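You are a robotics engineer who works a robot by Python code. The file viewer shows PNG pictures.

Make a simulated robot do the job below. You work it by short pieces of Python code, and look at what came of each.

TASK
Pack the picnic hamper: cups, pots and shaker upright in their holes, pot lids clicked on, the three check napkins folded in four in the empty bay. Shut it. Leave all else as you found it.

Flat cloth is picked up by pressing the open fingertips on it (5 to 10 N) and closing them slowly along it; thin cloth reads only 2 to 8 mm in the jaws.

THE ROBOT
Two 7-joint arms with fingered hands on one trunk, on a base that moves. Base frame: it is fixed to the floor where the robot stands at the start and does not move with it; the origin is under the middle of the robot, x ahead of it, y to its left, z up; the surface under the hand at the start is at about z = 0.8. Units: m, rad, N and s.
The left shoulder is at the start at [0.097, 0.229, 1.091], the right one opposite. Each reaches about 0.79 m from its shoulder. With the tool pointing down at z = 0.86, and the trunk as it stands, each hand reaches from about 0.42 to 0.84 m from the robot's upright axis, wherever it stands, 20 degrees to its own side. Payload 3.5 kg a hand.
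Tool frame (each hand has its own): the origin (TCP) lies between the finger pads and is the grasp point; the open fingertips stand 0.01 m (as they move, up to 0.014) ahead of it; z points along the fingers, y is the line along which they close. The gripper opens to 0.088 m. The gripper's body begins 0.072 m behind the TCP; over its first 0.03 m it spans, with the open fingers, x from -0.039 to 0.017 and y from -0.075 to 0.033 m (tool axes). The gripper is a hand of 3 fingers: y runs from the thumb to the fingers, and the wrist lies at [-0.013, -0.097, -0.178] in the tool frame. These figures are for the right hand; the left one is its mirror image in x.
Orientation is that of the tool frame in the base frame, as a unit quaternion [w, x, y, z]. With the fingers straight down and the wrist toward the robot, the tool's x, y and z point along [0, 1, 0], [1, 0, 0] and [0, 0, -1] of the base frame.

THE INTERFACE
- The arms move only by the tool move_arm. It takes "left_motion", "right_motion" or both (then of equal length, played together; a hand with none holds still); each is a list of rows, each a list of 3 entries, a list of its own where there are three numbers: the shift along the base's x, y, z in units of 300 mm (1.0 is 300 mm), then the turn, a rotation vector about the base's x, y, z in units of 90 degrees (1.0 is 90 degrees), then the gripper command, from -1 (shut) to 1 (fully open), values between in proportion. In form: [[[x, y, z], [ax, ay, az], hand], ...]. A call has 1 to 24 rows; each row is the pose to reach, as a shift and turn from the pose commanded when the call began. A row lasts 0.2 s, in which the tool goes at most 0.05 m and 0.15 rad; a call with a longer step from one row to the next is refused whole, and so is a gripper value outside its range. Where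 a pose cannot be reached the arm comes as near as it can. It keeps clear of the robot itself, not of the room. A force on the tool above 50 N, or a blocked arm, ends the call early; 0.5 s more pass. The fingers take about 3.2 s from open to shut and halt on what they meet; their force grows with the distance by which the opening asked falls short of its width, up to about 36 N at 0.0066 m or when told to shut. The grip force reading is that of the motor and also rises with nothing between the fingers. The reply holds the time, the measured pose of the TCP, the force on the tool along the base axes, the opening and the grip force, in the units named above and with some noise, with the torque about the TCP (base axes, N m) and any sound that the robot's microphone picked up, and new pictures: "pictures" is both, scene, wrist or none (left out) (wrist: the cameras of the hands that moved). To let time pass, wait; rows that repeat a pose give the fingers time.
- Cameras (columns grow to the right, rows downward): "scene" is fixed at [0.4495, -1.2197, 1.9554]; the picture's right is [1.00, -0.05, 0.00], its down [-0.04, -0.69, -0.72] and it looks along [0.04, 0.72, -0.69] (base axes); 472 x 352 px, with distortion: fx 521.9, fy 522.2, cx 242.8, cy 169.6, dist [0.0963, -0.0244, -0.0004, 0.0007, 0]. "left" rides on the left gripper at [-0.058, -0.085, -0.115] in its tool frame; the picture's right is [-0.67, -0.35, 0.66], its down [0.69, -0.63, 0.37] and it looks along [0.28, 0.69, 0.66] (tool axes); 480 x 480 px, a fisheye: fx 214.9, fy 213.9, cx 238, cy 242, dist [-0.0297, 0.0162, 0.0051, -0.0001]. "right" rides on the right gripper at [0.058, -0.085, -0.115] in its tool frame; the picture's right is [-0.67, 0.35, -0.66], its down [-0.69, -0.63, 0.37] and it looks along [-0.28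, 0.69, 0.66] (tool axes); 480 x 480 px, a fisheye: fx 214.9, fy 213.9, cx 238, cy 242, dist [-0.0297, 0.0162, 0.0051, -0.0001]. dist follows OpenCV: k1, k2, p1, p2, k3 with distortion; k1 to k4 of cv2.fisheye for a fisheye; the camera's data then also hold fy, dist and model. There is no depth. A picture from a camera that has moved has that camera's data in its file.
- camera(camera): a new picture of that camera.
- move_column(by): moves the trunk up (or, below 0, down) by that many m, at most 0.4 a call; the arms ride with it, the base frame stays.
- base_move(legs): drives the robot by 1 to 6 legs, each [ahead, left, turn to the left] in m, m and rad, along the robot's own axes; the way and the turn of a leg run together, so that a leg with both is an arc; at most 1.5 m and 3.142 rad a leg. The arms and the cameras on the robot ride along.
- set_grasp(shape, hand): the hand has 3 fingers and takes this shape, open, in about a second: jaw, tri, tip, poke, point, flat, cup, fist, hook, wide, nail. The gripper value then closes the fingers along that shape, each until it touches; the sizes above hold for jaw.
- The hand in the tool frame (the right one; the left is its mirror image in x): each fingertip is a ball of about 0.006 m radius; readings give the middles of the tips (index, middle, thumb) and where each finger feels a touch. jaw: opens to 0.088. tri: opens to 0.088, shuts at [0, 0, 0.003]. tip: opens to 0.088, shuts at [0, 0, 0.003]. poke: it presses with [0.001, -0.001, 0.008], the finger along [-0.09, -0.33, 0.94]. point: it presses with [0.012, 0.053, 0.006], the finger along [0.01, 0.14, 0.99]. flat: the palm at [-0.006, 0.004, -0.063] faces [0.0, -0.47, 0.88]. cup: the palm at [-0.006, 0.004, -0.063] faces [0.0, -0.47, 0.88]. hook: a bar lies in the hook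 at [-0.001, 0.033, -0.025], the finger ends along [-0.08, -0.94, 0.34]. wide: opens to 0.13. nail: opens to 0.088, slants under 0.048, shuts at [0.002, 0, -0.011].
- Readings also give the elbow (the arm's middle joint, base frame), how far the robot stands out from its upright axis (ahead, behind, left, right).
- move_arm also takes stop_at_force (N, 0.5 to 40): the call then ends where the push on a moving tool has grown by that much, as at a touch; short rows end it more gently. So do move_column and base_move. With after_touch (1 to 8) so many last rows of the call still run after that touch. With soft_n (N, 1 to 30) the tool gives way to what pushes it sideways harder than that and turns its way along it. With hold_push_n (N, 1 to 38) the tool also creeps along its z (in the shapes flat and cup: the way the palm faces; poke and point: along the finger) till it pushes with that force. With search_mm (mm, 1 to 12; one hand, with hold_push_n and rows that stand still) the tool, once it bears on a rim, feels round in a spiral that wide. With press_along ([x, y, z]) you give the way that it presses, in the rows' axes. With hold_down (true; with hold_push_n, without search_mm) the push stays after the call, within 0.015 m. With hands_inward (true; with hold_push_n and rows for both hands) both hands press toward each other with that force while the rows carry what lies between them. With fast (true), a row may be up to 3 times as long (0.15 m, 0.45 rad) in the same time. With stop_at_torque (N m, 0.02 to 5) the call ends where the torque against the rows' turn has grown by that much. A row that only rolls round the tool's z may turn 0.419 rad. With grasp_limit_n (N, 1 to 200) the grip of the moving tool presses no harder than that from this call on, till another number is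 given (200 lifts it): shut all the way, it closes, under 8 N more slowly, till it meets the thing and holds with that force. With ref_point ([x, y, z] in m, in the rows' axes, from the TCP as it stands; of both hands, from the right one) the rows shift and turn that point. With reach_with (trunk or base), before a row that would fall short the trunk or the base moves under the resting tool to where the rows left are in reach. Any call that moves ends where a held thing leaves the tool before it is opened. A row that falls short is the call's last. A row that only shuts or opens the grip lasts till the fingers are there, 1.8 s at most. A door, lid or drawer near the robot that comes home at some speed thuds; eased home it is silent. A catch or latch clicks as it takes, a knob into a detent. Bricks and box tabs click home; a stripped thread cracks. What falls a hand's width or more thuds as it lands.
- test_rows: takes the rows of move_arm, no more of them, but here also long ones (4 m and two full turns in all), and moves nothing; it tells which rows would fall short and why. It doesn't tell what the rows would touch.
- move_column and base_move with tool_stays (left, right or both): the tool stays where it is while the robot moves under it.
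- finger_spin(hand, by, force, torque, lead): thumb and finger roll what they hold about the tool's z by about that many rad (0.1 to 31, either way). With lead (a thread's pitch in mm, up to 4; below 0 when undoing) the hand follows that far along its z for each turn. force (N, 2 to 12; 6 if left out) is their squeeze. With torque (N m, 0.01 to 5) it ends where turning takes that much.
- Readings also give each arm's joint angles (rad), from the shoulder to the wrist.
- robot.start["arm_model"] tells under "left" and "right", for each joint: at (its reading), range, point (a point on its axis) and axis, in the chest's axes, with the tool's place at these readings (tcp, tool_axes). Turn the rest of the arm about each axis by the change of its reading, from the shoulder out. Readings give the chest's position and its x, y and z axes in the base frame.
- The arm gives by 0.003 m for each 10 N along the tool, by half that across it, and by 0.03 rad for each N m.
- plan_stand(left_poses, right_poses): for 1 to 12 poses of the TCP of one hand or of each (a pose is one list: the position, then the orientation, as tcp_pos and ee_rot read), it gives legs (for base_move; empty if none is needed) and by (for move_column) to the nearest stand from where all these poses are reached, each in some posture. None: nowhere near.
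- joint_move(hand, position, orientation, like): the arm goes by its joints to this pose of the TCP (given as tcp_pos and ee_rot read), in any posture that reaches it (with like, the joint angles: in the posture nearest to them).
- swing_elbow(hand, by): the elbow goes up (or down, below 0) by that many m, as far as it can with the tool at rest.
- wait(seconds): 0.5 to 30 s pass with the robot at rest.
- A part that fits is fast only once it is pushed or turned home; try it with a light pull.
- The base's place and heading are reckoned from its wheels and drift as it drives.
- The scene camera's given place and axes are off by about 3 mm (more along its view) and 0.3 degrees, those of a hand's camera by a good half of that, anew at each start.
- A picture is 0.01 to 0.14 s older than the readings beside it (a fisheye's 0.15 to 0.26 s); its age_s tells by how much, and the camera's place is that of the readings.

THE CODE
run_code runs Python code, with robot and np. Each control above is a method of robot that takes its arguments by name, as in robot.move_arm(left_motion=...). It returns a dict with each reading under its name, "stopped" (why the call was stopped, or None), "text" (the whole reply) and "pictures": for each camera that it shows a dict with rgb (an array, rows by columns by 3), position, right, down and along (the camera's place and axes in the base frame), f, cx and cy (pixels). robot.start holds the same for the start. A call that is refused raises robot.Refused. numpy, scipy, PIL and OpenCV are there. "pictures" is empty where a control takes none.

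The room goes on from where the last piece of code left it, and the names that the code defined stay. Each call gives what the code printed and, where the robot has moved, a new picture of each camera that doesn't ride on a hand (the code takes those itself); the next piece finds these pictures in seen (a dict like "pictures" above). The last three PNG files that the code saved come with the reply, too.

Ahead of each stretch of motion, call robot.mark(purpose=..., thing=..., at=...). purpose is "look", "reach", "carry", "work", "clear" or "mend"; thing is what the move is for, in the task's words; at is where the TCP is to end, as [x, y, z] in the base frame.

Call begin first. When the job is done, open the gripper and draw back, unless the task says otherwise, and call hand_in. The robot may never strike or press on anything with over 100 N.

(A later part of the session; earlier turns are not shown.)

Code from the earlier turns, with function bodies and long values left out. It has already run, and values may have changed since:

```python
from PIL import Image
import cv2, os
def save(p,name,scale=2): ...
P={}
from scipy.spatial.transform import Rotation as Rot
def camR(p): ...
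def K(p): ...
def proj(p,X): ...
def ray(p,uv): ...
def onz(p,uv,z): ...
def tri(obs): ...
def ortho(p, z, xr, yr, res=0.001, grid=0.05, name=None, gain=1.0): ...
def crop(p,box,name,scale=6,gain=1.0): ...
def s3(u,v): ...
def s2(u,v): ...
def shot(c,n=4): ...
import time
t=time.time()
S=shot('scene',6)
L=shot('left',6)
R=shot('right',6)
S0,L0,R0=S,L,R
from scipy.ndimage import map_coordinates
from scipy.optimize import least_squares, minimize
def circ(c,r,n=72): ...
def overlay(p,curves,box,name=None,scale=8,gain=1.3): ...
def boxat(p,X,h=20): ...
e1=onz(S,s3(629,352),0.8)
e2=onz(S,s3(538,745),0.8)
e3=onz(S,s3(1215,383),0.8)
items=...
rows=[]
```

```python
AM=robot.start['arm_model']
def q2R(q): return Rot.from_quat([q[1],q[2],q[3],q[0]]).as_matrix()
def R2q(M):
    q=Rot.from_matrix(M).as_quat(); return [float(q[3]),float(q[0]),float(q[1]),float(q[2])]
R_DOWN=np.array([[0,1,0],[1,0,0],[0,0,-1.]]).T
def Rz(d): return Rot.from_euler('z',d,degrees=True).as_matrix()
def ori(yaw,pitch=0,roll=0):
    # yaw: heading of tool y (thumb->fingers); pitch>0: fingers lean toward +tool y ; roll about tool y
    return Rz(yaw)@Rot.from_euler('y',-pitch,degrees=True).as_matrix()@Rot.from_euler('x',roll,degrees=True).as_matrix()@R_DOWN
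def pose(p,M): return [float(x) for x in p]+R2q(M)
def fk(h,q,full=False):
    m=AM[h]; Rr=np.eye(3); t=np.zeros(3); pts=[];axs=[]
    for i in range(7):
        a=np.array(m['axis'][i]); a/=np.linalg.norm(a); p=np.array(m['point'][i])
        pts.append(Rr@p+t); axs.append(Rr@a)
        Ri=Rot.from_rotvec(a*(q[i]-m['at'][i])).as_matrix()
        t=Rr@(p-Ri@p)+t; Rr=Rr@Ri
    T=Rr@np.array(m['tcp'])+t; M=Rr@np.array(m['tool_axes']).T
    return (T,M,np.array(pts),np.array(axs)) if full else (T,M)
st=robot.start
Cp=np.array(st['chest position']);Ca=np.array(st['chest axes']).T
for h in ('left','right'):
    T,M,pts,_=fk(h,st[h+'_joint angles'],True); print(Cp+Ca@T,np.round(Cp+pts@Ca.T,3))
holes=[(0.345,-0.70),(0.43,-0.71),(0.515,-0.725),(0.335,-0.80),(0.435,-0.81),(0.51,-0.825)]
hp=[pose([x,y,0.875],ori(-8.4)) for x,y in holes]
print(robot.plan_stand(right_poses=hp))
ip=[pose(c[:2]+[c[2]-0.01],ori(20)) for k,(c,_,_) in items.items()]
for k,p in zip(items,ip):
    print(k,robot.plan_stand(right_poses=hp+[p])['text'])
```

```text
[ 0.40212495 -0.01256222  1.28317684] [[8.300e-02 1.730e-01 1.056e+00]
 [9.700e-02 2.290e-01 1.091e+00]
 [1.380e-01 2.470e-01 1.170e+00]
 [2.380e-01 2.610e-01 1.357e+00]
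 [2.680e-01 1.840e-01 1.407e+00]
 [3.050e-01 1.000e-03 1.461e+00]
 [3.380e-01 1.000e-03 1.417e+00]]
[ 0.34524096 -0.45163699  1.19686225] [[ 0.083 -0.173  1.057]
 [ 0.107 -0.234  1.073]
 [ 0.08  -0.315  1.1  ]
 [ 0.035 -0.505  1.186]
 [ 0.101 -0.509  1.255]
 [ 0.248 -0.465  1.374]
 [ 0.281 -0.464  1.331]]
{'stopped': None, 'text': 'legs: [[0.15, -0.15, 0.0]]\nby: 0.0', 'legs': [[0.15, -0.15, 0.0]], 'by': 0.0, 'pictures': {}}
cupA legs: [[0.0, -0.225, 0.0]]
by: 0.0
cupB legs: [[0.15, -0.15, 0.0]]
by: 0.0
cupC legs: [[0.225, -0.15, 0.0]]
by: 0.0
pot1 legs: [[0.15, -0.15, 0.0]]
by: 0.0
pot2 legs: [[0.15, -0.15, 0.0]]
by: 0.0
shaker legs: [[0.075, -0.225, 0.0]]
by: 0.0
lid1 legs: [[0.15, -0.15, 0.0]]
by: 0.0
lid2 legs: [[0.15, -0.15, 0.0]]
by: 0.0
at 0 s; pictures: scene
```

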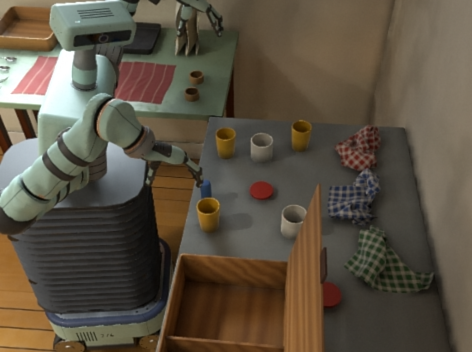

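```python
for z in (0.15,0.2,0.25,0.3): print('base front',z,onz(S,s3(513,760),z).round(3),onz(S,s3(500,900),z).round(3),onz(S,s3(140,960),z).round(3),onz(L,s2(838,668),z).round(3),onz(R,s2(80,620),z).round(3))
for z in (0.7,0.75,0.8,0.85): print('top',z,onz(S,s3(437,490),z).round(3),onz(S,s3(435,555),z).round(3),onz(S,s3(340,620),z).round(3),onz(S,s3(5,490),z).round(3),onz(S,s3(50,425),z).round(3),onz(L,s2(712,860),z).round(3))
def ik(h,T,M,q0,it=60):
    m=AM[h]; lo,hi=np.array(m['range']).T; q=np.array(q0,float)
    for k in range(it):
        t,Mm,pts,axs=fk(h,q,True)
        e=np.r_[T-t,0.2*Rot.from_matrix(M@Mm.T).as_rotvec()]
        if np.linalg.norm(e)<3e-4: break
        J=np.vstack([np.cross(axs,t-pts).T,0.2*axs.T])
        for rep in range(2):
            dq=J.T@np.linalg.solve(J@J.T+1e-4*np.eye(6),e)
            sat=((q+dq>hi-0.02)&(dq>0))|((q+dq<lo+0.02)&(dq<0))
            if not sat.any(): break
            J=J.copy(); J[:,sat]=0
        dq*=min(1,0.3/abs(dq).max()) if abs(dq).max()>0 else 0
        q=np.clip(q+dq,lo+0.02,hi-0.02)
    return q,np.linalg.norm(e)
def rows_to(cur,p,M,g=1):
    return [list((np.array(p)-cur[0])/0.3),list(Rot.from_matrix(M@cur[1].T).as_rotvec()/(np.pi/2)),g]
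curR=(np.array(st['right_tcp_pos']),q2R(st['right_ee_rot']))
curL=(np.array(st['left_tcp_pos']),q2R(st['left_ee_rot']))
TH=-8.4
def rel(p,stand):
    d=Rz(-stand[2])@np.array([p[0]-stand[0],p[1]-stand[1],p[2]]); return d
stand=(0.03,-0.30,TH)
for k,(c,_,_) in items.items():
    p=rel(c,stand); p[2]-=0.01
    yaw=np.degrees(np.arctan2(p[1]+0.23,p[0]-0.1))
    r=robot.test_rows(right_motion=[rows_to(curR,p+[0,0,0.13],ori(yaw)),rows_to(curR,p,ori(yaw))])
    print(k,p.round(3),round(yaw),r['text'])
for x,y in holes:
  for yaw in (0,-40):
    p=rel([x,y,0.875],stand)
    r=robot.test_rows(right_motion=[rows_to(curR,p+[0,0,0.13],ori(yaw)),rows_to(curR,p,ori(yaw))])
    print(p.round(3),yaw,r['text'])
```

```text
base front 0.15 [0.215 0.168 0.15 ] [ 0.21  -0.059  0.15 ] [-0.238 -0.116  0.15 ] [ 0.213 -0.158  0.15 ] [ 0.189 -0.177  0.15 ]
base front 0.2 [0.222 0.13  0.2  ] [ 0.216 -0.091  0.2  ] [-0.219 -0.146  0.2  ] [ 0.217 -0.155  0.2  ] [ 0.192 -0.186  0.2  ]
base front 0.25 [0.228 0.092 0.25 ] [ 0.223 -0.123  0.25 ] [-0.2   -0.177  0.25 ] [ 0.221 -0.152  0.25 ] [ 0.195 -0.195  0.25 ]
base front 0.3 [0.235 0.053 0.3  ] [ 0.229 -0.155  0.3  ] [-0.181 -0.207  0.3  ] [ 0.226 -0.148  0.3  ] [ 0.198 -0.205  0.3  ]
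top 0.7 [0.18  0.144 0.7  ] [0.186 0.037 0.7  ] [ 0.093 -0.056  0.7  ] [-0.314  0.17   0.7  ] [-0.292  0.285  0.7  ] [0.111 0.189 0.7  ]
top 0.75 [0.19 0.09 0.75] [ 0.196 -0.013  0.75 ] [ 0.107 -0.103  0.75 ] [-0.283  0.115  0.75 ] [-0.263  0.225  0.75 ] [0.126 0.17  0.75 ]
top 0.8 [0.201 0.036 0.8  ] [ 0.207 -0.063  0.8  ] [ 0.121 -0.149  0.8  ] [-0.253  0.059  0.8  ] [-0.233  0.165  0.8  ] [0.141 0.151 0.8  ]
top 0.85 [ 0.212 -0.019  0.85 ] [ 0.217 -0.113  0.85 ] [ 0.135 -0.195  0.85 ] [-0.222  0.004  0.85 ] [-0.204  0.105  0.85 ] [0.157 0.132 0.85 ]
cupA [0.364 0.108 0.882] 52 every row is in reach
right fingertips at the last pose, as now bent (base frame): [[0.389, 0.151, 0.882], [0.401, 0.143, 0.881], [0.332, 0.07, 0.883]]
cupB [0.375 0.416 0.882] 67 right hand would fall short: row 1, 2 (row 1: the arm would meet the robot's body; short by 0.156 m and 0.209 rad; no clear posture reaches the last pose from here; it does with the base 0.0 m ahead and 0.2 to the left; with reach_with the robot looks for a place from which the rows are in reach)
right fingertips at the last pose, as now bent (base frame): [[0.389, 0.465, 0.882], [0.402, 0.46, 0.881], [0.354, 0.372, 0.883]]
cupC [0.615 0.473 0.882] 54 right hand would fall short: row 1, 2 (row 1: the arm would meet the other arm; short by 0.492 m and 0.471 rad; no clear posture reaches the last pose from here; it does with the base 0.212 m ahead and 0.212 to the left; with reach_with the robot looks for a place from which the rows are in reach)
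right fingertips at the last pose, as now bent (base frame): [[0.638, 0.517, 0.882], [0.65, 0.509, 0.881], [0.584, 0.434, 0.883]]
pot1 [0.49  0.417 0.86 ] 59 right hand would fall short: row 1, 2 (row 1: the arm would meet the other arm; short by 0.436 m and 0.489 rad; no clear posture reaches the last pose from here; it does with the base 0.141 m ahead and 0.141 to the left; with reach_with the robot looks for a place from which the rows are in reach)
right fingertips at the last pose, as now bent (base frame): [[0.51, 0.463, 0.86], [0.523, 0.457, 0.859], [0.463, 0.376, 0.861]]
pot2 [0.601 0.117 0.86 ] 35 every row is in reach
right fingertips at the last pose, as now bent (base frame): [[0.638, 0.15, 0.86], [0.646, 0.139, 0.859], [0.559, 0.09, 0.861]]
shaker [0.341 0.207 0.868] 61 every row is in reach
right fingertips at the last pose, as now bent (base frame): [[0.359, 0.254, 0.868], [0.372, 0.248, 0.867], [0.316, 0.165, 0.869]]
lid1 [0.502 0.254 0.802] 50 every row is in reach
right fingertips at the last pose, as now bent (base frame): [[0.529, 0.296, 0.802], [0.54, 0.288, 0.801], [0.469, 0.216, 0.803]]
lid2 [ 0.691 -0.09   0.802] 13 every row is in reach
right fingertips at the last pose, as now bent (base frame): [[0.736, -0.073, 0.802], [0.74, -0.086, 0.801], [0.641, -0.1, 0.803]]
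[ 0.37  -0.35   0.875] 0 right hand would fall short: row 2 (row 2: joint 2, 4 at its end (1 is at the shoulder); short by 0.109 m and 0.0 rad; another posture of the arm reaches the last pose; with reach_with the robot looks for a place from which the rows are in reach)
right fingertips at the last pose, as now bent (base frame): [[0.418, -0.343, 0.875], [0.419, -0.357, 0.874], [0.319, -0.349, 0.876]]
[ 0.37  -0.35   0.875] -40 right hand would fall short: row 2 (row 2: joint 2, 4 at its end (1 is at the shoulder); short by 0.131 m and 0.0 rad; the last pose is in reach with the trunk moved by 0.05 m; with reach_with the robot looks for a place from which the rows are in reach)
right fingertips at the last pose, as now bent (base frame): [[0.41, -0.376, 0.875], [0.401, -0.387, 0.874], [0.331, -0.316, 0.876]]
[ 0.456 -0.347  0.875] 0 every row is in reach
right fingertips at the last pose, as now bent (base frame): [[0.503, -0.341, 0.875], [0.504, -0.355, 0.874], [0.404, -0.346, 0.876]]
[ 0.456 -0.347  0.875] -40 every row is in reach
right fingertips at the last pose, as now bent (base frame): [[0.495, -0.374, 0.875], [0.487, -0.385, 0.874], [0.416, -0.314, 0.876]]
[ 0.542 -0.35   0.875] 0 every row is in reach
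right fingertips at the last pose, as now bent (base frame): [[0.59, -0.343, 0.875], [0.591, -0.357, 0.874], [0.491, -0.348, 0.876]]
[ 0.542 -0.35   0.875] -40 every row is in reach
right fingertips at the last pose, as now bent (base frame): [[0.581, -0.376, 0.875], [0.573, -0.387, 0.874], [0.502, -0.316, 0.876]]
[ 0.375 -0.45   0.875] 0 every row is in reach
right fingertips at the last pose, as now bent (base frame): [[0.423, -0.444, 0.875], [0.424, -0.458, 0.874], [0.324, -0.449, 0.876]]
[ 0.375 -0.45   0.875] -40 every row is in reach
right fingertips at the last pose, as now bent (base frame): [[0.414, -0.476, 0.875], [0.406, -0.488, 0.874], [0.335, -0.417, 0.876]]
[ 0.475 -0.445  0.875] 0 every row is in reach
right fingertips at the last pose, as now bent (base frame): [[0.523, -0.439, 0.875], [0.524, -0.453, 0.874], [0.424, -0.444, 0.876]]
[ 0.475 -0.445  0.875] -40 every row is in reach
right fingertips at the last pose, as now bent (base frame): [[0.515, -0.472, 0.875], [0.507, -0.483, 0.874], [0.436, -0.412, 0.876]]
[ 0.552 -0.449  0.875] 0 every row is in reach
right fingertips at the last pose, as now bent (base frame): [[0.599, -0.443, 0.875], [0.6, -0.457, 0.874], [0.5, -0.448, 0.876]]
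[ 0.552 -0.449  0.875] -40 every row is in reach
right fingertips at the last pose, as now bent (base frame): [[0.591, -0.476, 0.875], [0.583, -0.487, 0.874], [0.512, -0.416, 0.876]]
at 0 s; pictures: scene
```

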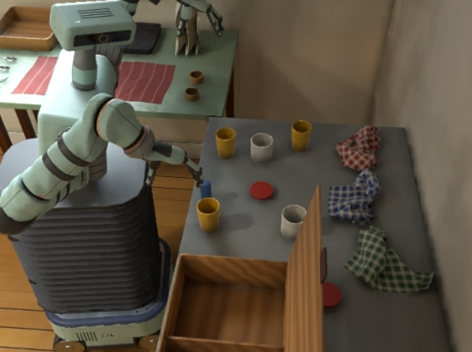

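```python
def short(t): return t.split('\n')[0][:230]
parkL=rows_to(curL,[0.40,0.45,1.15],ori(0))
def teststand(stand,dyaw=0):
    for k,(c,_,_) in items.items():
        p=rel(c,stand); p[2]-=0.01
        yaw=np.degrees(np.arctan2(p[1]+0.23,p[0]-0.1))+dyaw
        r=robot.test_rows(right_motion=[rows_to(curR,curR[0],curR[1]),rows_to(curR,p+[0,0,0.13],ori(yaw)),rows_to(curR,p,ori(yaw))],left_motion=[parkL]*3)
        print(k,p.round(3),round(yaw),short(r['text']))
    for x,y in holes:
      for yaw in (0,-45):
        p=rel([x,y,0.875],stand)
        r=robot.test_rows(right_motion=[rows_to(curR,p+[0,0,0.13],ori(yaw)),rows_to(curR,p,ori(yaw))])
        print(p.round(3),yaw,short(r['text']))
teststand((0.10,-0.09,TH))
print()
teststand((0.105,-0.05,TH))
```

```text
cupA [ 0.326 -0.11   0.882] 28 right hand would fall short: row 2, 3 (row 2: joint 4 at its end (1 is at the shoulder); short by 0.062 m and 0.087 rad; the last pose is in reach with the trunk moved by 0.1 m; with reach_with the robot looks for a place from whi
cupB [0.337 0.198 0.882] 61 every row is in reach
cupC [0.576 0.255 0.882] 46 right hand would fall short: row 2, 3 (row 2: the arm would meet the robot's body; short by 0.029 m and 0.035 rad; no clear posture reaches the last pose from here; it does with the base 0.1 m ahead and 0.0 to the left; it does wi
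pot1 [0.452 0.199 0.86 ] 51 every row is in reach
pot2 [ 0.563 -0.101  0.86 ] 16 every row is in reach
shaker [ 0.303 -0.011  0.868] 47 right hand would fall short: row 2, 3 (row 2: joint 2, 4 at its end (1 is at the shoulder); short by 0.029 m and 0.052 rad; the last pose is in reach with the trunk moved by 0.05 m; with reach_with the robot looks for a place from
lid1 [0.464 0.036 0.802] 36 every row is in reach
lid2 [ 0.652 -0.308  0.802] -8 every row is in reach
[ 0.331 -0.568  0.875] 0 every row is in reach
[ 0.331 -0.568  0.875] -45 every row is in reach
[ 0.417 -0.565  0.875] 0 every row is in reach
[ 0.417 -0.565  0.875] -45 every row is in reach
[ 0.503 -0.568  0.875] 0 every row is in reach
[ 0.503 -0.568  0.875] -45 every row is in reach
[ 0.336 -0.668  0.875] 0 every row is in reach
[ 0.336 -0.668  0.875] -45 every row is in reach
[ 0.437 -0.663  0.875] 0 every row is in reach
[ 0.437 -0.663  0.875] -45 every row is in reach
[ 0.513 -0.667  0.875] 0 every row is in reach
[ 0.513 -0.667  0.875] -45 every row is in reach

cupA [ 0.326 -0.15   0.882] 19 right hand would fall short: row 2, 3 (row 2: joint 2, 4 at its end (1 is at the shoulder); short by 0.112 m and 0.105 rad; the last pose is in reach with the trunk moved by 0.15 m; with reach_with the robot looks for a place from
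cupB [0.338 0.158 0.882] 59 every row is in reach
cupC [0.577 0.215 0.882] 43 every row is in reach
pot1 [0.453 0.159 0.86 ] 48 every row is in reach
pot2 [ 0.564 -0.141  0.86 ] 11 every row is in reach
shaker [ 0.304 -0.051  0.868] 41 right hand would fall short: row 2, 3 (row 2: joint 4 at its end (1 is at the shoulder); short by 0.121 m and 0.192 rad; the last pose is in reach with the trunk moved by 0.1 m; with reach_with the robot looks for a place from whi
lid1 [ 0.465 -0.005  0.802] 32 every row is in reach
lid2 [ 0.653 -0.348  0.802] -12 every row is in reach
[ 0.332 -0.608  0.875] 0 every row is in reach
[ 0.332 -0.608  0.875] -45 every row is in reach
[ 0.418 -0.605  0.875] 0 every row is in reach
[ 0.418 -0.605  0.875] -45 every row is in reach
[ 0.504 -0.608  0.875] 0 every row is in reach
[ 0.504 -0.608  0.875] -45 every row is in reach
[ 0.337 -0.708  0.875] 0 every row is in reach
[ 0.337 -0.708  0.875] -45 every row is in reach
[ 0.437 -0.704  0.875] 0 right hand would fall short: row 2 (row 2: joint 5 at its end (1 is at the shoulder); short by 0.026 m and 0.0 rad; another posture of the arm reaches the last pose; with reach_with the robot looks for a place from which the rows 
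[ 0.437 -0.704  0.875] -45 every row is in reach
[ 0.514 -0.708  0.875] 0 every row is in reach
[ 0.514 -0.708  0.875] -45 every row is in reach
at 0 s; pictures: scene
```

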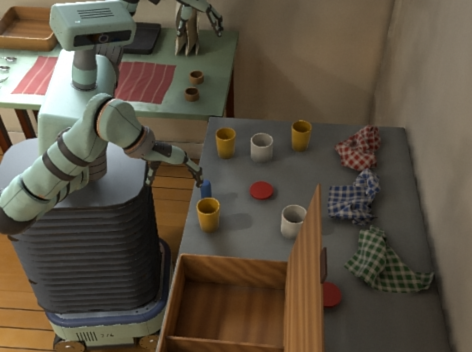

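```python
stand=(0.105,-0.055,TH)
for k in ('cupA','shaker','cupC','lid2'):
    c=items[k][0]; p=rel(c,stand); p[2]-=0.01
    for yaw in ((-90,-60,-45,-20,0,90) if k!='cupC' else (20,45,60)):
        r=robot.test_rows(right_motion=[rows_to(curR,[0.45,-0.4,1.1],ori(0)),rows_to(curR,[0.45,max(p[1],-0.2),1.05],ori(yaw)),rows_to(curR,p+[0,0,0.13],ori(yaw)),rows_to(curR,p,ori(yaw))],left_motion=[parkL]*4)
        print(k,p.round(3),round(yaw),short(r['text']))
print(r.keys())
```

```text
cupA [ 0.326 -0.145  0.882] -90 right hand would fall short: row 2, 3, 4 (row 2: joint 1, 5, 7 at its end (1 is at the shoulder); short by 0.012 m and 0.07 rad; another posture of the arm reaches the last pose; with reach_with the robot looks for a place from wh
cupA [ 0.326 -0.145  0.882] -60 right hand would fall short: row 3, 4 (row 3: joint 1, 7 at its end (1 is at the shoulder); short by 0.054 m and 0.0 rad; another posture of the arm reaches the last pose; with reach_with the robot looks for a place from which the
cupA [ 0.326 -0.145  0.882] -45 right hand would fall short: row 3, 4 (row 3: joint 1, 4, 7 at its end (1 is at the shoulder); short by 0.006 m and 0.0 rad; the last pose is in reach with the trunk moved by 0.1 m; with reach_with the robot looks for a place from
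cupA [ 0.326 -0.145  0.882] -20 right hand would fall short: row 3, 4 (row 3: joint 4, 7 at its end (1 is at the shoulder); short by 0.047 m and 0.0 rad; the last pose is in reach with the trunk moved by 0.1 m; with reach_with the robot looks for a place from wh
cupA [ 0.326 -0.145  0.882] 0 right hand would fall short: row 3, 4 (row 3: joint 4 at its end (1 is at the shoulder); short by 0.063 m and 0.0 rad; the last pose is in reach with the trunk moved by 0.15 m; with reach_with the robot looks for a place from whic
cupA [ 0.326 -0.145  0.882] 90 every row is in reach
shaker [ 0.303 -0.046  0.868] -90 right hand would fall short: row 2, 3, 4 (row 2: joint 5, 7 at its end (1 is at the shoulder); short by 0.052 m and 0.227 rad; another posture of the arm reaches the last pose; with reach_with the robot looks for a place from whic
shaker [ 0.303 -0.046  0.868] -60 right hand would fall short: row 3, 4 (row 3: joint 1, 7 at its end (1 is at the shoulder); short by 0.078 m and 0.0 rad; another posture of the arm reaches the last pose; with reach_with the robot looks for a place from which the
shaker [ 0.303 -0.046  0.868] -45 right hand would fall short: row 3, 4 (row 3: the arm would meet the robot's body; short by 0.035 m and 0.0 rad; another posture of the arm reaches the last pose; with reach_with the robot looks for a place from which the rows are
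shaker [ 0.303 -0.046  0.868] -20 right hand would fall short: row 4 (row 4: the arm would meet the robot's body; short by 0.08 m and 0.0 rad; the last pose is in reach with the trunk moved by 0.1 m; with reach_with the robot looks for a place from which the rows 
shaker [ 0.303 -0.046  0.868] 0 right hand would fall short: row 3, 4 (row 3: joint 4 at its end (1 is at the shoulder); short by 0.026 m and 0.0 rad; the last pose is in reach with the trunk moved by 0.1 m; with reach_with the robot looks for a place from which
shaker [ 0.303 -0.046  0.868] 90 every row is in reach
cupC [0.576 0.22  0.882] 20 right hand would fall short: row 3 (row 3: the arm would meet the robot's body; short by 0.033 m and 0.0 rad; another posture of the arm reaches the last pose; with reach_with the robot looks for a place from which the rows are in
cupC [0.576 0.22  0.882] 45 every row is in reach
cupC [0.576 0.22  0.882] 60 every row is in reach
lid2 [ 0.652 -0.343  0.802] -90 every row is in reach
lid2 [ 0.652 -0.343  0.802] -60 every row is in reach
lid2 [ 0.652 -0.343  0.802] -45 every row is in reach
lid2 [ 0.652 -0.343  0.802] -20 every row is in reach
lid2 [ 0.652 -0.343  0.802] 0 every row is in reach
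lid2 [ 0.652 -0.343  0.802] 90 right hand would fall short: row 3, 4 (row 3: the arm is stretched; short by 0.005 m and 0.0 rad; the last pose is in reach with the trunk moved by -0.1 m; with reach_with the robot looks for a place from which the rows are in rea
dict_keys(['stopped', 'text', 'right hand would fall short', 'left fingertips at the last pose, as now bent (base frame)', 'right fingertips at the last pose, as now bent (base frame)', 'pictures'])
at 0 s; pictures: scene
```

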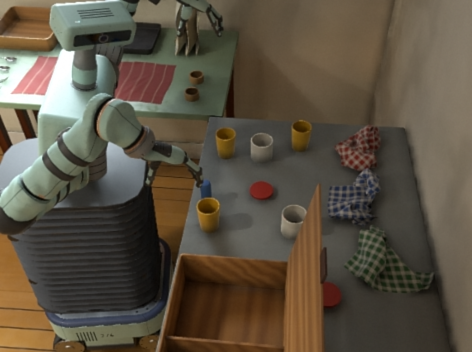

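```python
robot.mark(purpose='reach',thing='cups',at=[0.383,-0.555,1.194])
r=robot.base_move(legs=[[0.108,-0.047,np.radians(TH)]])
print(r['text'])
S1=shot('scene',4);L1=shot('left',4);R1=shot('right',4)
save(R1,'a.png');save(L1,'b.png')
```

```text
time: 1.8
left_tcp_pos: [0.5062, -0.1258, 1.2802]
left_ee_rot: [-0.001, 0.756, 0.655, -0.001]
left_wrist_force: [1.8, 0.5, 1.7]
left_torque: [-0.03, 0.24, 0.08]
left_width: 0.0875
left_grip_force: 0.1
left_shape: jaw
left_fingertips: [[-0.0053, 0.0484, 0.0024], [0.0084, 0.0506, 0.0028], [-0.0005, -0.0502, 0.001]]
left_joint angles: [2.878, 0.792, -1.534, 1.433, 2.69, -2.063, 1.943]
left_elbow: [0.38, 0.17, 1.357]
right_tcp_pos: [0.3875, -0.5524, 1.1945]
right_ee_rot: [-0.001, 0.755, 0.655, 0.0]
right_wrist_force: [-0.6, 0.4, 0.9]
right_torque: [-0.08, 0.0, -0.09]
right_width: 0.0878
right_grip_force: 0.0
right_shape: jaw
right_fingertips: [[0.0052, 0.0489, 0.0017], [-0.0091, 0.0493, 0.0026], [0.0001, -0.0503, 0.0015]]
right_joint angles: [1.714, 2.255, -0.73, 1.824, 2.683, -1.96, 0.873]
right_elbow: [0.071, -0.559, 1.186]
trunk travel left (down, up): [-0.148, 0.306]
robot x, y, heading: [0.1101, -0.056, -0.146]
stands out: [0.47, 0.25, 0.32, 0.58]
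chest position: [0.1535, -0.0624, 1.065]
chest axes: [[0.9592, -0.1374, -0.247], [0.1422, 0.9898, 0.0017], [0.2443, -0.0368, 0.969]]
at 2 s; pictures: scene, a.png, b.png
```

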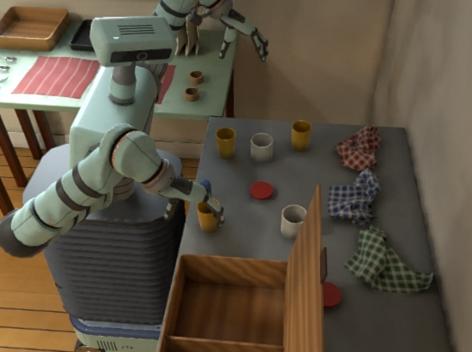

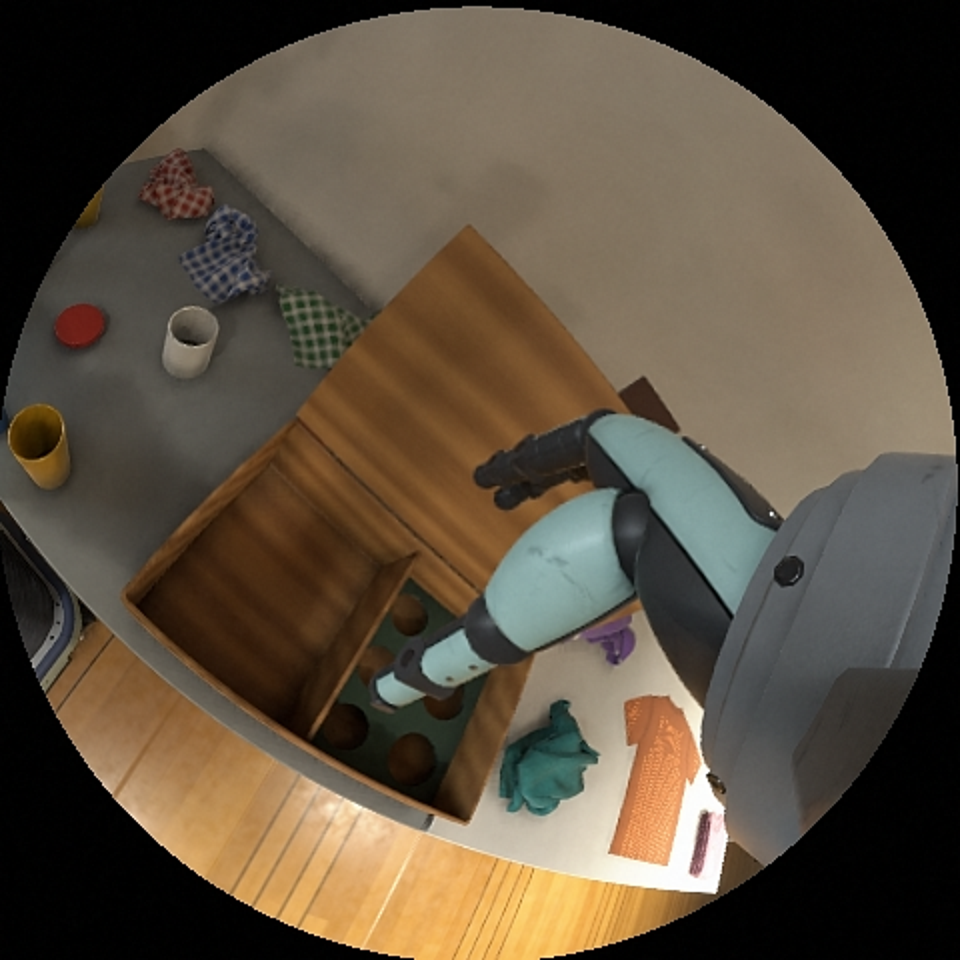

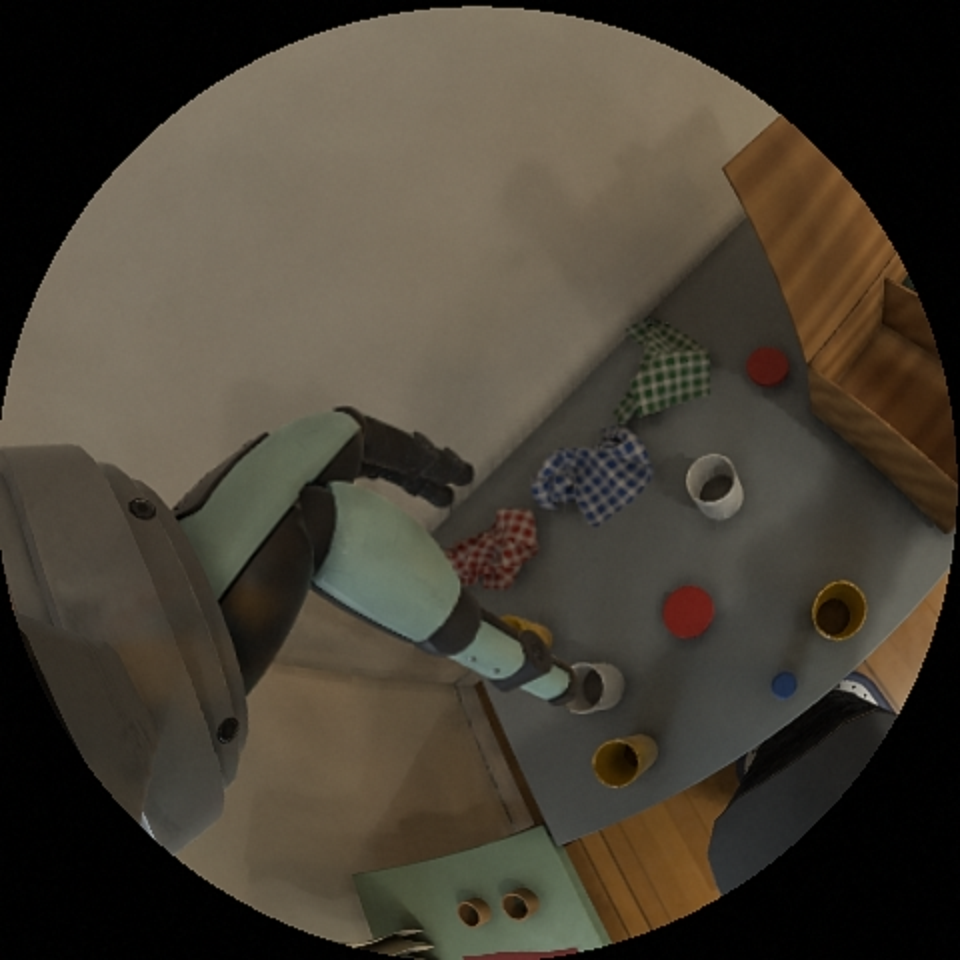

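```python
from scipy.ndimage import gaussian_filter
def feat(p,kind):
    a=p['rgb'].astype(float); r,g,b=a[...,0],a[...,1],a[...,2]
    if kind=='green': f=(g-r)*3+0.5*g      # tray bright
    elif kind=='yellow': f=(r+g)/2-b
    elif kind=='red': f=r-g
    elif kind=='blue': f=b-r
    else: f=a.mean(2)
    return gaussian_filter(f,0.6)
def edges(p,F,c,r,sign,w=3,n=72,thr=3,arc=None):
    # sign=+1: feature rises outward
    a=np.linspace(0,2*np.pi,n,endpoint=False)
    if arc is not None: a=np.radians(np.linspace(arc[0],arc[1],n))
    d=np.c_[np.cos(a),np.sin(a),0*a]; X=np.array(c)+r*d
    uv=proj(p,X); tg=proj(p,X+0.0005*np.c_[-d[:,1],d[:,0],0*a])-uv; out=proj(p,X+0.0005*d)-uv
    nr=np.c_[tg[:,1],-tg[:,0]]; nr/=np.linalg.norm(nr,axis=1)[:,None]+1e-9; nr*=np.sign((nr*out).sum(1))[:,None]
    s=np.arange(-w-.5,w+.51,0.125); Q=uv[:,None]+nr[:,None]*s[None,:,None]
    V=map_coordinates(F,[Q[...,1],Q[...,0]],order=3,mode='nearest'); G=sign*(V[:,8:]-V[:,:-8]); ss=s[4:-4]
    i=G.argmax(1); ok=(G.max(1)>thr)&(i>0)&(i<len(ss)-1)&(uv[:,0]>0)
    if 'mask' in p: ok&=~p['mask'][np.clip(uv[:,1].round().astype(int),0,479),np.clip(uv[:,0].round().astype(int),0,479)]
    return (uv+nr*ss[i][:,None])[ok]
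def fitc(views,c,r,kind,sign,fixz=False,fixr=False,ws=(4,2.5,1.5),thr=3,arcs=None,ret=False):
    c=np.array(c,float); Fs=[feat(p,kind) for p in views]
    for w in ws:
        E=[edges(p,F,c,r,sign,w,thr=thr,arc=None if arcs is None else arcs[i]) for i,(p,F) in enumerate(zip(views,Fs))]
        Rs=[ray(p,e) if len(e) else np.zeros((0,3)) for p,e in zip(views,E)]
        def res(v):
            z=c[2] if fixz else v[2]; rr=r if fixr else v[3]; o=[]
            for p,d in zip(views,Rs):
                X=p['position']+d*((z-p['position'][2])/d[:,2])[:,None]
                o.append((np.hypot(X[:,0]-v[0],X[:,1]-v[1])-rr)/np.linalg.norm(c-p['position'])*p['f'])
            return np.r_[np.concatenate(o),(v[2]-c[2])*1e-3,(v[3]-r)*1e-3]
        s=least_squares(res,np.r_[c,r],loss='cauchy',f_scale=0.4,x_scale=0.001)
        c=np.array([s.x[0],s.x[1],c[2] if fixz else s.x[2]]); r=r if fixr else s.x[3]
    e=np.abs(s.fun[:-2])
    info=dict(n=[len(x) for x in E],inl=int((e<0.5).sum()),med=round(float(np.median(e)),2))
    return (c,r,info,E) if ret else (c,r,info)
def handmask(poly2):
    m=np.zeros((480,480),np.uint8); cv2.fillPoly(m,[(np.array(poly2)/2).astype(np.int32)],1); return cv2.dilate(m,np.ones((5,5),np.uint8))>0
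MR_open=handmask([(474,470),(520,440),(600,408),(690,435),(780,510),(880,452),(959,452),(959,959),(770,870),(700,790),(690,740),(636,605),(530,658),(500,664),(445,698),(420,700),(385,716),(368,690),(415,640),(465,612),(490,570),(540,520),(500,510)])
R0['mask']=MR_open;R1['mask']=MR_open
H0={'c1':(0.345,-0.70,0.029),'c2':(0.43,-0.711,0.029),'c3':(0.515,-0.725,0.029),'p1':(0.336,-0.80,0.036),'p2':(0.435,-0.812,0.035),'s':(0.51,-0.825,0.016)}
for k,(x,y,rr) in H0.items():
    for nm,v in (('R0',[R0]),('R1',[R1]),('both',[R0,R1])):
        try:
            c,r_,i=fitc(v,[x,y,0.835],rr,'green',+1,fixz=nm!='both'); print(k,nm,c.round(4),round(r_,4),i)
        except Exception as e: print(k,nm,'-')
ortho(R1,0.835,(0.22,0.65),(-0.95,-0.4),0.0005,name='c.png',gain=1.8)
for nm,a,b in [('near-left',(222,628),(123,597)),('near-right',(513,840),(468,824)),('far-left',(402,468),(299,415)),('lidtop-left',(588,329),(468,225))]:
    print(nm,tri([(R0,s2(*a)),(R1,s2(*b))]))
for nm,p,kk in (('L0',L0,0),('L1',L1,0),('R0',R0,0),('R1',R1,0),('S',S0,0)):
    print(nm,fitc([p],[0.564,-0.1225,0.813],0.036,'red',-1,fixz=True))
```

```text
c1 R0 [ 0.3445 -0.6993  0.835 ] 0.0282 {'n': [48], 'inl': 43, 'med': 0.14}
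c1 R1 [ 0.3427 -0.699   0.835 ] 0.0285 {'n': [60], 'inl': 55, 'med': 0.13}
c1 both [ 0.3426 -0.6962  0.8401] 0.0283 {'n': [47, 60], 'inl': 93, 'med': 0.23}
c2 R0 [ 0.4266 -0.7124  0.835 ] 0.0263 {'n': [35], 'inl': 34, 'med': 0.15}
c2 R1 [ 0.4268 -0.7112  0.835 ] 0.0285 {'n': [28], 'inl': 26, 'med': 0.15}
c2 both [ 0.4252 -0.7061  0.8435] 0.0273 {'n': [34, 28], 'inl': 53, 'med': 0.14}
numpy/_core/fromnumeric.py:3860: RuntimeWarning: Mean of empty slice.
  return _methods._mean(a, axis=axis, dtype=dtype,
numpy/_core/_methods.py:144: RuntimeWarning: invalid value encountered in scalar divide
  ret = ret.dtype.type(ret / rcount)
c3 R0 [ 0.515 -0.725  0.835] 0.029 {'n': [0], 'inl': 0, 'med': nan}
c3 R1 [ 0.5111 -0.725   0.835 ] 0.0271 {'n': [53], 'inl': 35, 'med': 0.17}
c3 both [ 0.311  -0.4831  1.3106] 0.0 {'n': [0, 0], 'inl': 0, 'med': nan}
p1 R0 [ 0.3374 -0.7974  0.835 ] 0.0336 {'n': [63], 'inl': 45, 'med': 0.26}
p1 R1 [ 0.3334 -0.7985  0.835 ] 0.0357 {'n': [70], 'inl': 57, 'med': 0.25}
p1 both [ 0.3351 -0.7918  0.8431] 0.0337 {'n': [61, 67], 'inl': 82, 'med': 0.3}
p2 R0 [ 0.4353 -0.8115  0.835 ] 0.0337 {'n': [71], 'inl': 55, 'med': 0.33}
p2 R1 [ 0.4311 -0.8147  0.835 ] 0.0332 {'n': [32], 'inl': 26, 'med': 0.16}
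p2 both [ 0.4326 -0.8085  0.8404] 0.0346 {'n': [72, 30], 'inl': 60, 'med': 0.4}
s R0 [ 0.5095 -0.8244  0.835 ] 0.0144 {'n': [72], 'inl': 65, 'med': 0.3}
s R1 [ 0.51  -0.825  0.835] 0.016 {'n': [0], 'inl': 0, 'med': nan}
s both [ 0.2629 -0.3957  1.3098] 0.0 {'n': [0, 0], 'inl': 0, 'med': nan}
near-left (array([ 0.33395685, -0.42228211,  0.86536373]), [0.006, 0.006])
near-right (array([ 0.27277393, -0.84251926,  0.91690767]), [0.0017, 0.0017])
far-left (array([ 0.59526991, -0.46556288,  0.92548164]), [0.0014, 0.0014])
lidtop-left (array([ 0.63929954, -0.46876872,  1.18897824]), [0.001, 0.001])
L0 (array([ 0.56734873, -0.12089711,  0.813     ]), np.float64(0.03600402285000656), {'n': [72], 'inl': 72, 'med': 0.13})
L1 (array([ 0.5668428 , -0.12043483,  0.813     ]), np.float64(0.03607836061941802), {'n': [72], 'inl': 72, 'med': 0.12})
R0 (array([ 0.56069339, -0.12484428,  0.813     ]), np.float64(0.03674584205298653), {'n': [72], 'inl': 55, 'med': 0.33})
R1 (array([ 0.56124518, -0.12321005,  0.813     ]), np.float64(0.03696886096108959), {'n': [72], 'inl': 60, 'med': 0.27})
S (array([ 0.56370238, -0.11728993,  0.813     ]), np.float64(0.0368742294576358), {'n': [72], 'inl': 57, 'med': 0.3})
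at 2 s; pictures: c.png
```

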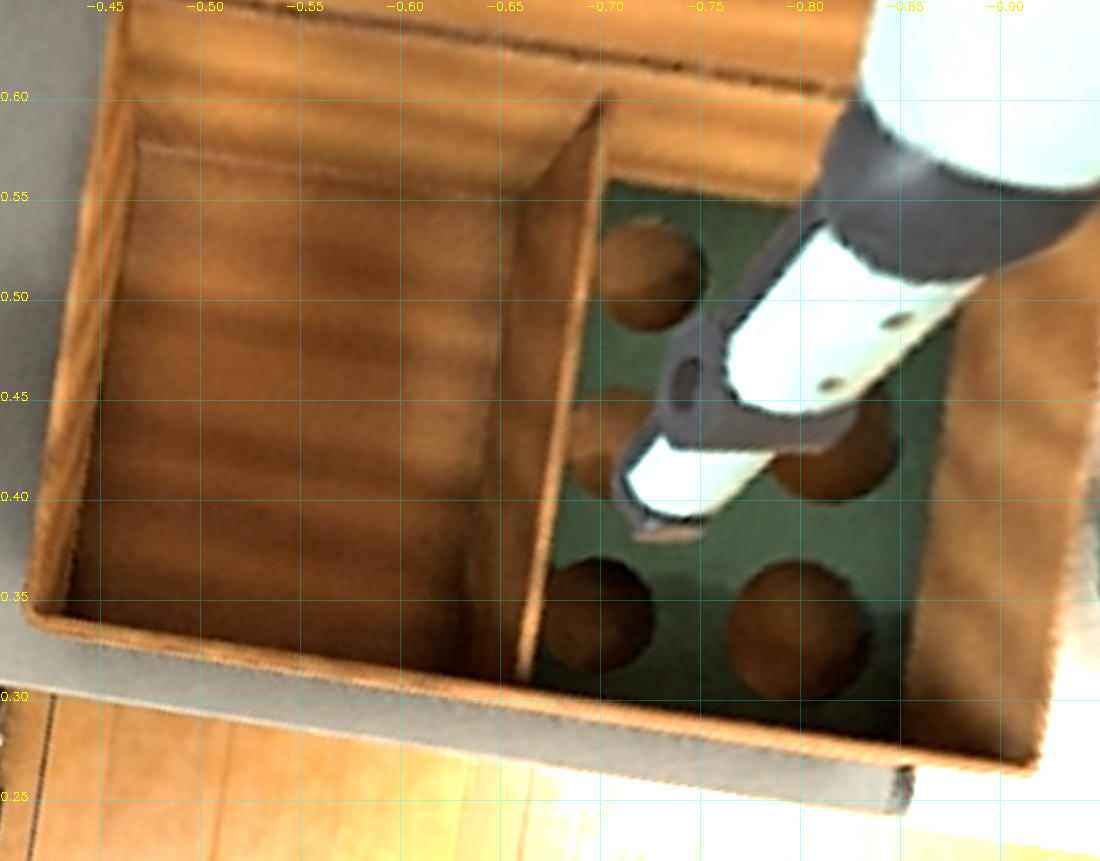

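```python
from scipy.spatial.transform import Slerp
ST={'r':r}
def T2B(X,Y,z): return Rz(TH)@np.array([X,Y,z],float)
def B2T(p): return Rz(-TH)@np.array(p,float)
def W(yaw,pitch=0,roll=0): return ori(yaw+TH,pitch,roll)
print('axis in T',B2T([0.1101,-0.056,0]))
def cur(h): return np.array(ST['r'][h+'_tcp_pos'],float),q2R(ST['r'][h+'_ee_rot'])
G={'left':1.0,'right':1.0}
def gw(w): return float(np.clip(-1+2*w/0.088,-1,1))
def dense(start,wps,blend=0.05):
    Ps=[start[0]];Ms=[start[1]];Gs=[start[2]]
    for w in wps:
        Ps.append(Ps[-1] if w[0] is None else np.array(w[0],float)); Ms.append(Ms[-1] if len(w)<2 or w[1] is None else w[1]); Gs.append(Gs[-1] if len(w)<3 or w[2] is None else w[2])
    n=len(Ps)-1; Ps=np.array(Ps); sl=Slerp(np.arange(n+1),Rot.from_matrix(Ms))
    Ls=np.maximum(np.linalg.norm(np.diff(Ps,axis=0),axis=1),1e-6)
    lin=lambda u: np.array([np.interp(u,np.arange(n+1),Ps[:,k]) for k in range(3)]).T
    u=np.linspace(0,n,200*n+1); X=lin(u)
    for i in range(1,n):
        b=blend[i-1] if np.ndim(blend) else blend
        if b<=0: continue
        f0=min(0.5,b/Ls[i-1]); f1=min(0.5,b/Ls[i]); m=(u>=i-f0)&(u<=i+f1)
        t=np.where(u[m]<i,(u[m]-(i-f0))/f0/2,0.5+(u[m]-i)/f1/2)[:,None]
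        X[m]=(1-t)**2*lin(i-f0)+2*t*(1-t)*Ps[i]+t*t*lin(i+f1)
    return X,sl(u),np.interp(u,np.arange(n+1),Gs)
def cost(D,v,w):
    X,Q,g=D; dp=np.linalg.norm(np.diff(X,axis=0),axis=1)/v; da=(Q[1:]*Q[:-1].inv()).magnitude()/w
    return np.r_[0,np.cumsum(np.maximum(dp,da)+1e-7)]
def profile(S,N=None):
    for n in range(1 if N is None else N,400):
        k=np.arange(n); vv=np.minimum(1,np.minimum((k+1)/2.5,(n-k)/2.5))
        if vv.sum()>=S or N is not None: return np.cumsum(vv)/vv.sum()
def plan(left=None,right=None,v=0.046,w=0.138,blend=0.05,n=None,sync=False):
    D={h:dense(cur(h)+(G[h],),wp,blend) for h,wp in (('left',left),('right',right)) if wp is not None}
    C={h:cost(D[h],v,w) for h in D}
    if sync and len(D)==2:
        cc=np.r_[0,np.cumsum(np.maximum(np.diff(C['left']),np.diff(C['right'])))]; C={h:cc for h in D}
    N=max(len(profile(C[h][-1])) for h in D); N=max(N,n or 0)
    out={}
    for h in D:
        X,Q,g=D[h]; s=profile(0,N)*C[h][-1]; idx=np.interp(s,C[h],np.arange(len(X)))
        i=np.clip(np.round(idx).astype(int),0,len(X)-1)
        out[h]=[(X[j],Q[j].as_matrix(),float(g[j])) for j in i]
    return out
def torows(base,seq):
    return [[[float(x) for x in (p-base[0])/0.3],[float(x) for x in Rot.from_matrix(M@base[1].T).as_rotvec()/(np.pi/2)],float(np.clip(g,-1,1))] for p,M,g in seq]
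def check(pl):
    N=len(next(iter(pl.values()))); idx=np.unique(np.round(np.linspace(0,N-1,min(N,24))).astype(int))
    t=robot.test_rows(**{h+'_motion':torows(cur(h),[pl[h][i] for i in idx]) for h in pl})['text']
    bad=[l for l in t.split('\n') if 'short' in l]
    return bad
def brief(r,hs=('left','right')):
    s='t=%.1f stopped=%s'%(r['time'],r['stopped'])
    for h in hs:
        p=np.array(r[h+'_tcp_pos']); 
        s+='\n %s p=%s T=%s F=%s w=%.4f gf=%.1f elbowT=%s q=%s'%(h,p.round(4),B2T(p).round(4),np.round(r[h+'_wrist_force'],1),r[h+'_width'],r[h+'_grip_force'],B2T(r[h+'_elbow']).round(2),np.round(r[h+'_joint angles'],2))
    std=('time:','left_tcp','left_ee','left_wrist_force:','left_torque','left_width','left_grip_force','left_shape','left_fingertips','left_joint','left_elbow','right_tcp','right_ee','right_wrist_force:','right_torque','right_width','right_grip_force','right_shape','right_fingertips','right_joint','right_elbow','trunk travel','robot x','stands out','chest ')
    ex=[l for l in r['text'].split('\n') if not l.startswith(std)]
    print(s+('\n  '+'\n  '.join(ex) if ex else ''))
def run(pl,test=True,quiet=False,**kw):
    if test:
        bad=check(pl)
        if bad: raise RuntimeError(bad)
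    N=len(next(iter(pl.values()))); base={h:cur(h) for h in pl}
    k=int(np.ceil(N/24)); cuts=np.round(np.linspace(0,N,k+1)).astype(int)
    for a,b in zip(cuts[:-1],cuts[1:]):
        r=robot.move_arm(**{h+'_motion':torows(base[h],pl[h][a:b]) for h in pl},**kw); ST['r']=r
        for h in pl: base[h]=pl[h][b-1][:2]; G[h]=pl[h][b-1][2]
        if r['stopped']: break
    if not quiet: brief(r,tuple(pl))
    return r
def go(left=None,right=None,v=0.046,w=0.138,blend=0.05,n=None,sync=False,test=True,quiet=False,**kw):
    return run(plan(left,right,v,w,blend,n,sync),test,quiet,**kw)
def grip(left=None,right=None,n=1,**kw):
    d={h+'_motion':[[[0,0,0],[0,0,0],g]]*n for h,g in (('left',left),('right',right)) if g is not None}
    r=robot.move_arm(**d,**kw); ST['r']=r
    hs=[h for h,g in (('left',left),('right',right)) if g is not None]
    for h,g in (('left',left),('right',right)):
        if g is not None: G[h]=g
    brief(r,hs); return r
def mark(purpose,thing,at): robot.mark(purpose=purpose,thing=thing,at=[float(x) for x in at])
for k in items: print(k,B2T(items[k][0]).round(3))
for k,v_ in H0.items(): print(k,B2T([v_[0],v_[1],0.84]).round(3))
cA=np.array([0.406,-0.246,0.892])
pl=plan(left=[(T2B(0.54,0.39,1.18),W(-55))],right=[(T2B(0.52,-0.33,1.08),W(50)),(cA+[0,0,0.065],W(90))],blend=0.12)
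print(len(pl['left']),check(pl))
```

```text
axis in T [ 0.11709953 -0.03931551  0.        ]
cupA [ 0.438 -0.184  0.892]
cupB [0.449 0.124 0.892]
cupC [0.688 0.18  0.892]
pot1 [0.564 0.125 0.87 ]
pot2 [ 0.675 -0.175  0.87 ]
shaker [ 0.415 -0.085  0.878]
lid1 [ 0.576 -0.039  0.812]
lid2 [ 0.764 -0.382  0.812]
c1 [ 0.444 -0.642  0.84 ]
c2 [ 0.529 -0.641  0.84 ]
c3 [ 0.615 -0.642  0.84 ]
p1 [ 0.449 -0.742  0.84 ]
p2 [ 0.549 -0.74   0.84 ]
s [ 0.625 -0.742  0.84 ]
13 ['left hand would fall short: row 11, 12, 13 (row 11: joint 5 at its end (1 is at the shoulder); short by 0.027 m and 0.052 rad; another posture of the arm reaches the last pose; with reach_with the robot looks for a place from which the rows are in reach)']
at 2 s; pictures: scene
```

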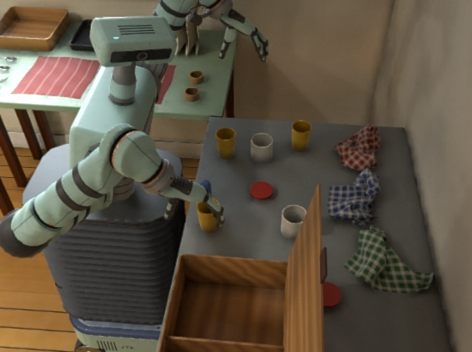

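```python
def tr(h,seq,other=None):
    d={h+'_motion':torows(cur(h),[(p,M,1) for p,M in seq])}
    if other is not None:
        o='left' if h=='right' else 'right'; d[o+'_motion']=torows(cur(o),[(other[0],other[1],1)]*len(seq))
    t=robot.test_rows(**d)['text']; b=[l[:200] for l in t.split('\n') if 'short' in l]
    return b or 'ok'
for X,Y,z,yaw in [(0.54,0.39,1.18,0),(0.54,0.39,1.18,-25),(0.62,0.39,1.15,-40),(0.62,0.36,1.05,-55),(0.56,0.42,1.05,-40),(0.56,0.42,1.05,-20)]:
    print(X,Y,z,yaw,tr('left',[(T2B(X,Y,z),W(yaw))]))
print()
for X in (0.5,0.7,0.85):
  for Y in (-0.15,0.05,0.22):
    print(X,Y,[ (yaw,tr('left',[(T2B(0.6,0.39,1.15),W(-25)),(T2B(X,Y,0.95),W(yaw)),(T2B(X,Y,0.81),W(yaw))])=='ok') for yaw in (-120,-90,-45,0,45,90)])
```

```text
0.54 0.39 1.18 0 ok
0.54 0.39 1.18 -25 ok
0.62 0.39 1.15 -40 ok
0.62 0.36 1.05 -55 ok
0.56 0.42 1.05 -40 ok
0.56 0.42 1.05 -20 ok

0.5 -0.15 [(-120, True), (-90, True), (-45, True), (0, True), (45, False), (90, False)]
0.5 0.05 [(-120, True), (-90, True), (-45, True), (0, False), (45, False), (90, False)]
0.5 0.22 [(-120, False), (-90, True), (-45, True), (0, False), (45, False), (90, False)]
0.7 -0.15 [(-120, False), (-90, True), (-45, True), (0, True), (45, False), (90, False)]
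0.7 0.05 [(-120, True), (-90, True), (-45, True), (0, True), (45, True), (90, True)]
0.7 0.22 [(-120, False), (-90, True), (-45, True), (0, True), (45, True), (90, True)]
0.85 -0.15 [(-120, False), (-90, False), (-45, False), (0, False), (45, False), (90, False)]
0.85 0.05 [(-120, False), (-90, False), (-45, True), (0, True), (45, False), (90, False)]
0.85 0.22 [(-120, False), (-90, False), (-45, True), (0, True), (45, True), (90, False)]
at 2 s; pictures: scene
```

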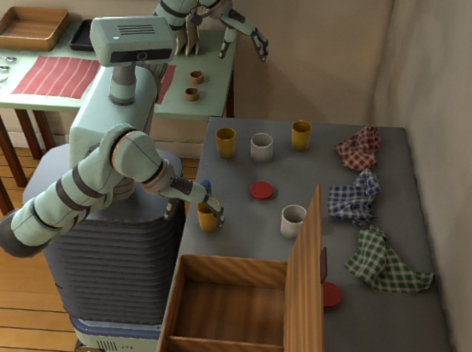

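```python
mark('reach','cup',cA+[0,0,0.065])
r=go(left=[(T2B(0.60,0.40,1.12),W(-40))],right=[(T2B(0.52,-0.33,1.08),W(50)),(cA+[0,0,0.065],W(90))],blend=0.12)
S=shot('scene',3);L=shot('left',4);R=shot('right',4); R['mask']=MR_open
R2,L2=R,L
save(R,'a.png');save(L,'b.png');save(S,'c.png',3)
```

```text
t=5.6 stopped=None
 left p=[0.6516 0.3091 1.1212] T=[0.5995 0.401  1.1212] F=[ 1.1 -0.3  0.8] w=0.0875 gf=0.0 elbowT=[0.27 0.48 1.17] q=[ 1.78  1.85 -1.09  1.48  2.72 -1.74  0.03]
 right p=[ 0.4055 -0.2448  0.9588] T=[ 0.4369 -0.1829  0.9588] F=[0.4 0.3 0.4] w=0.0878 gf=0.0 elbowT=[ 0.33 -0.54  1.14] q=[ 1.56  1.66 -1.02  2.52  2.42 -1.06 -0.12]
  left joints allow a turn about the tool's z of: [0.175, -2.094]
  right joints allow a turn about the tool's z of: [0.0, -0.698]
at 6 s; pictures: scene, a.png, b.png, c.png
```

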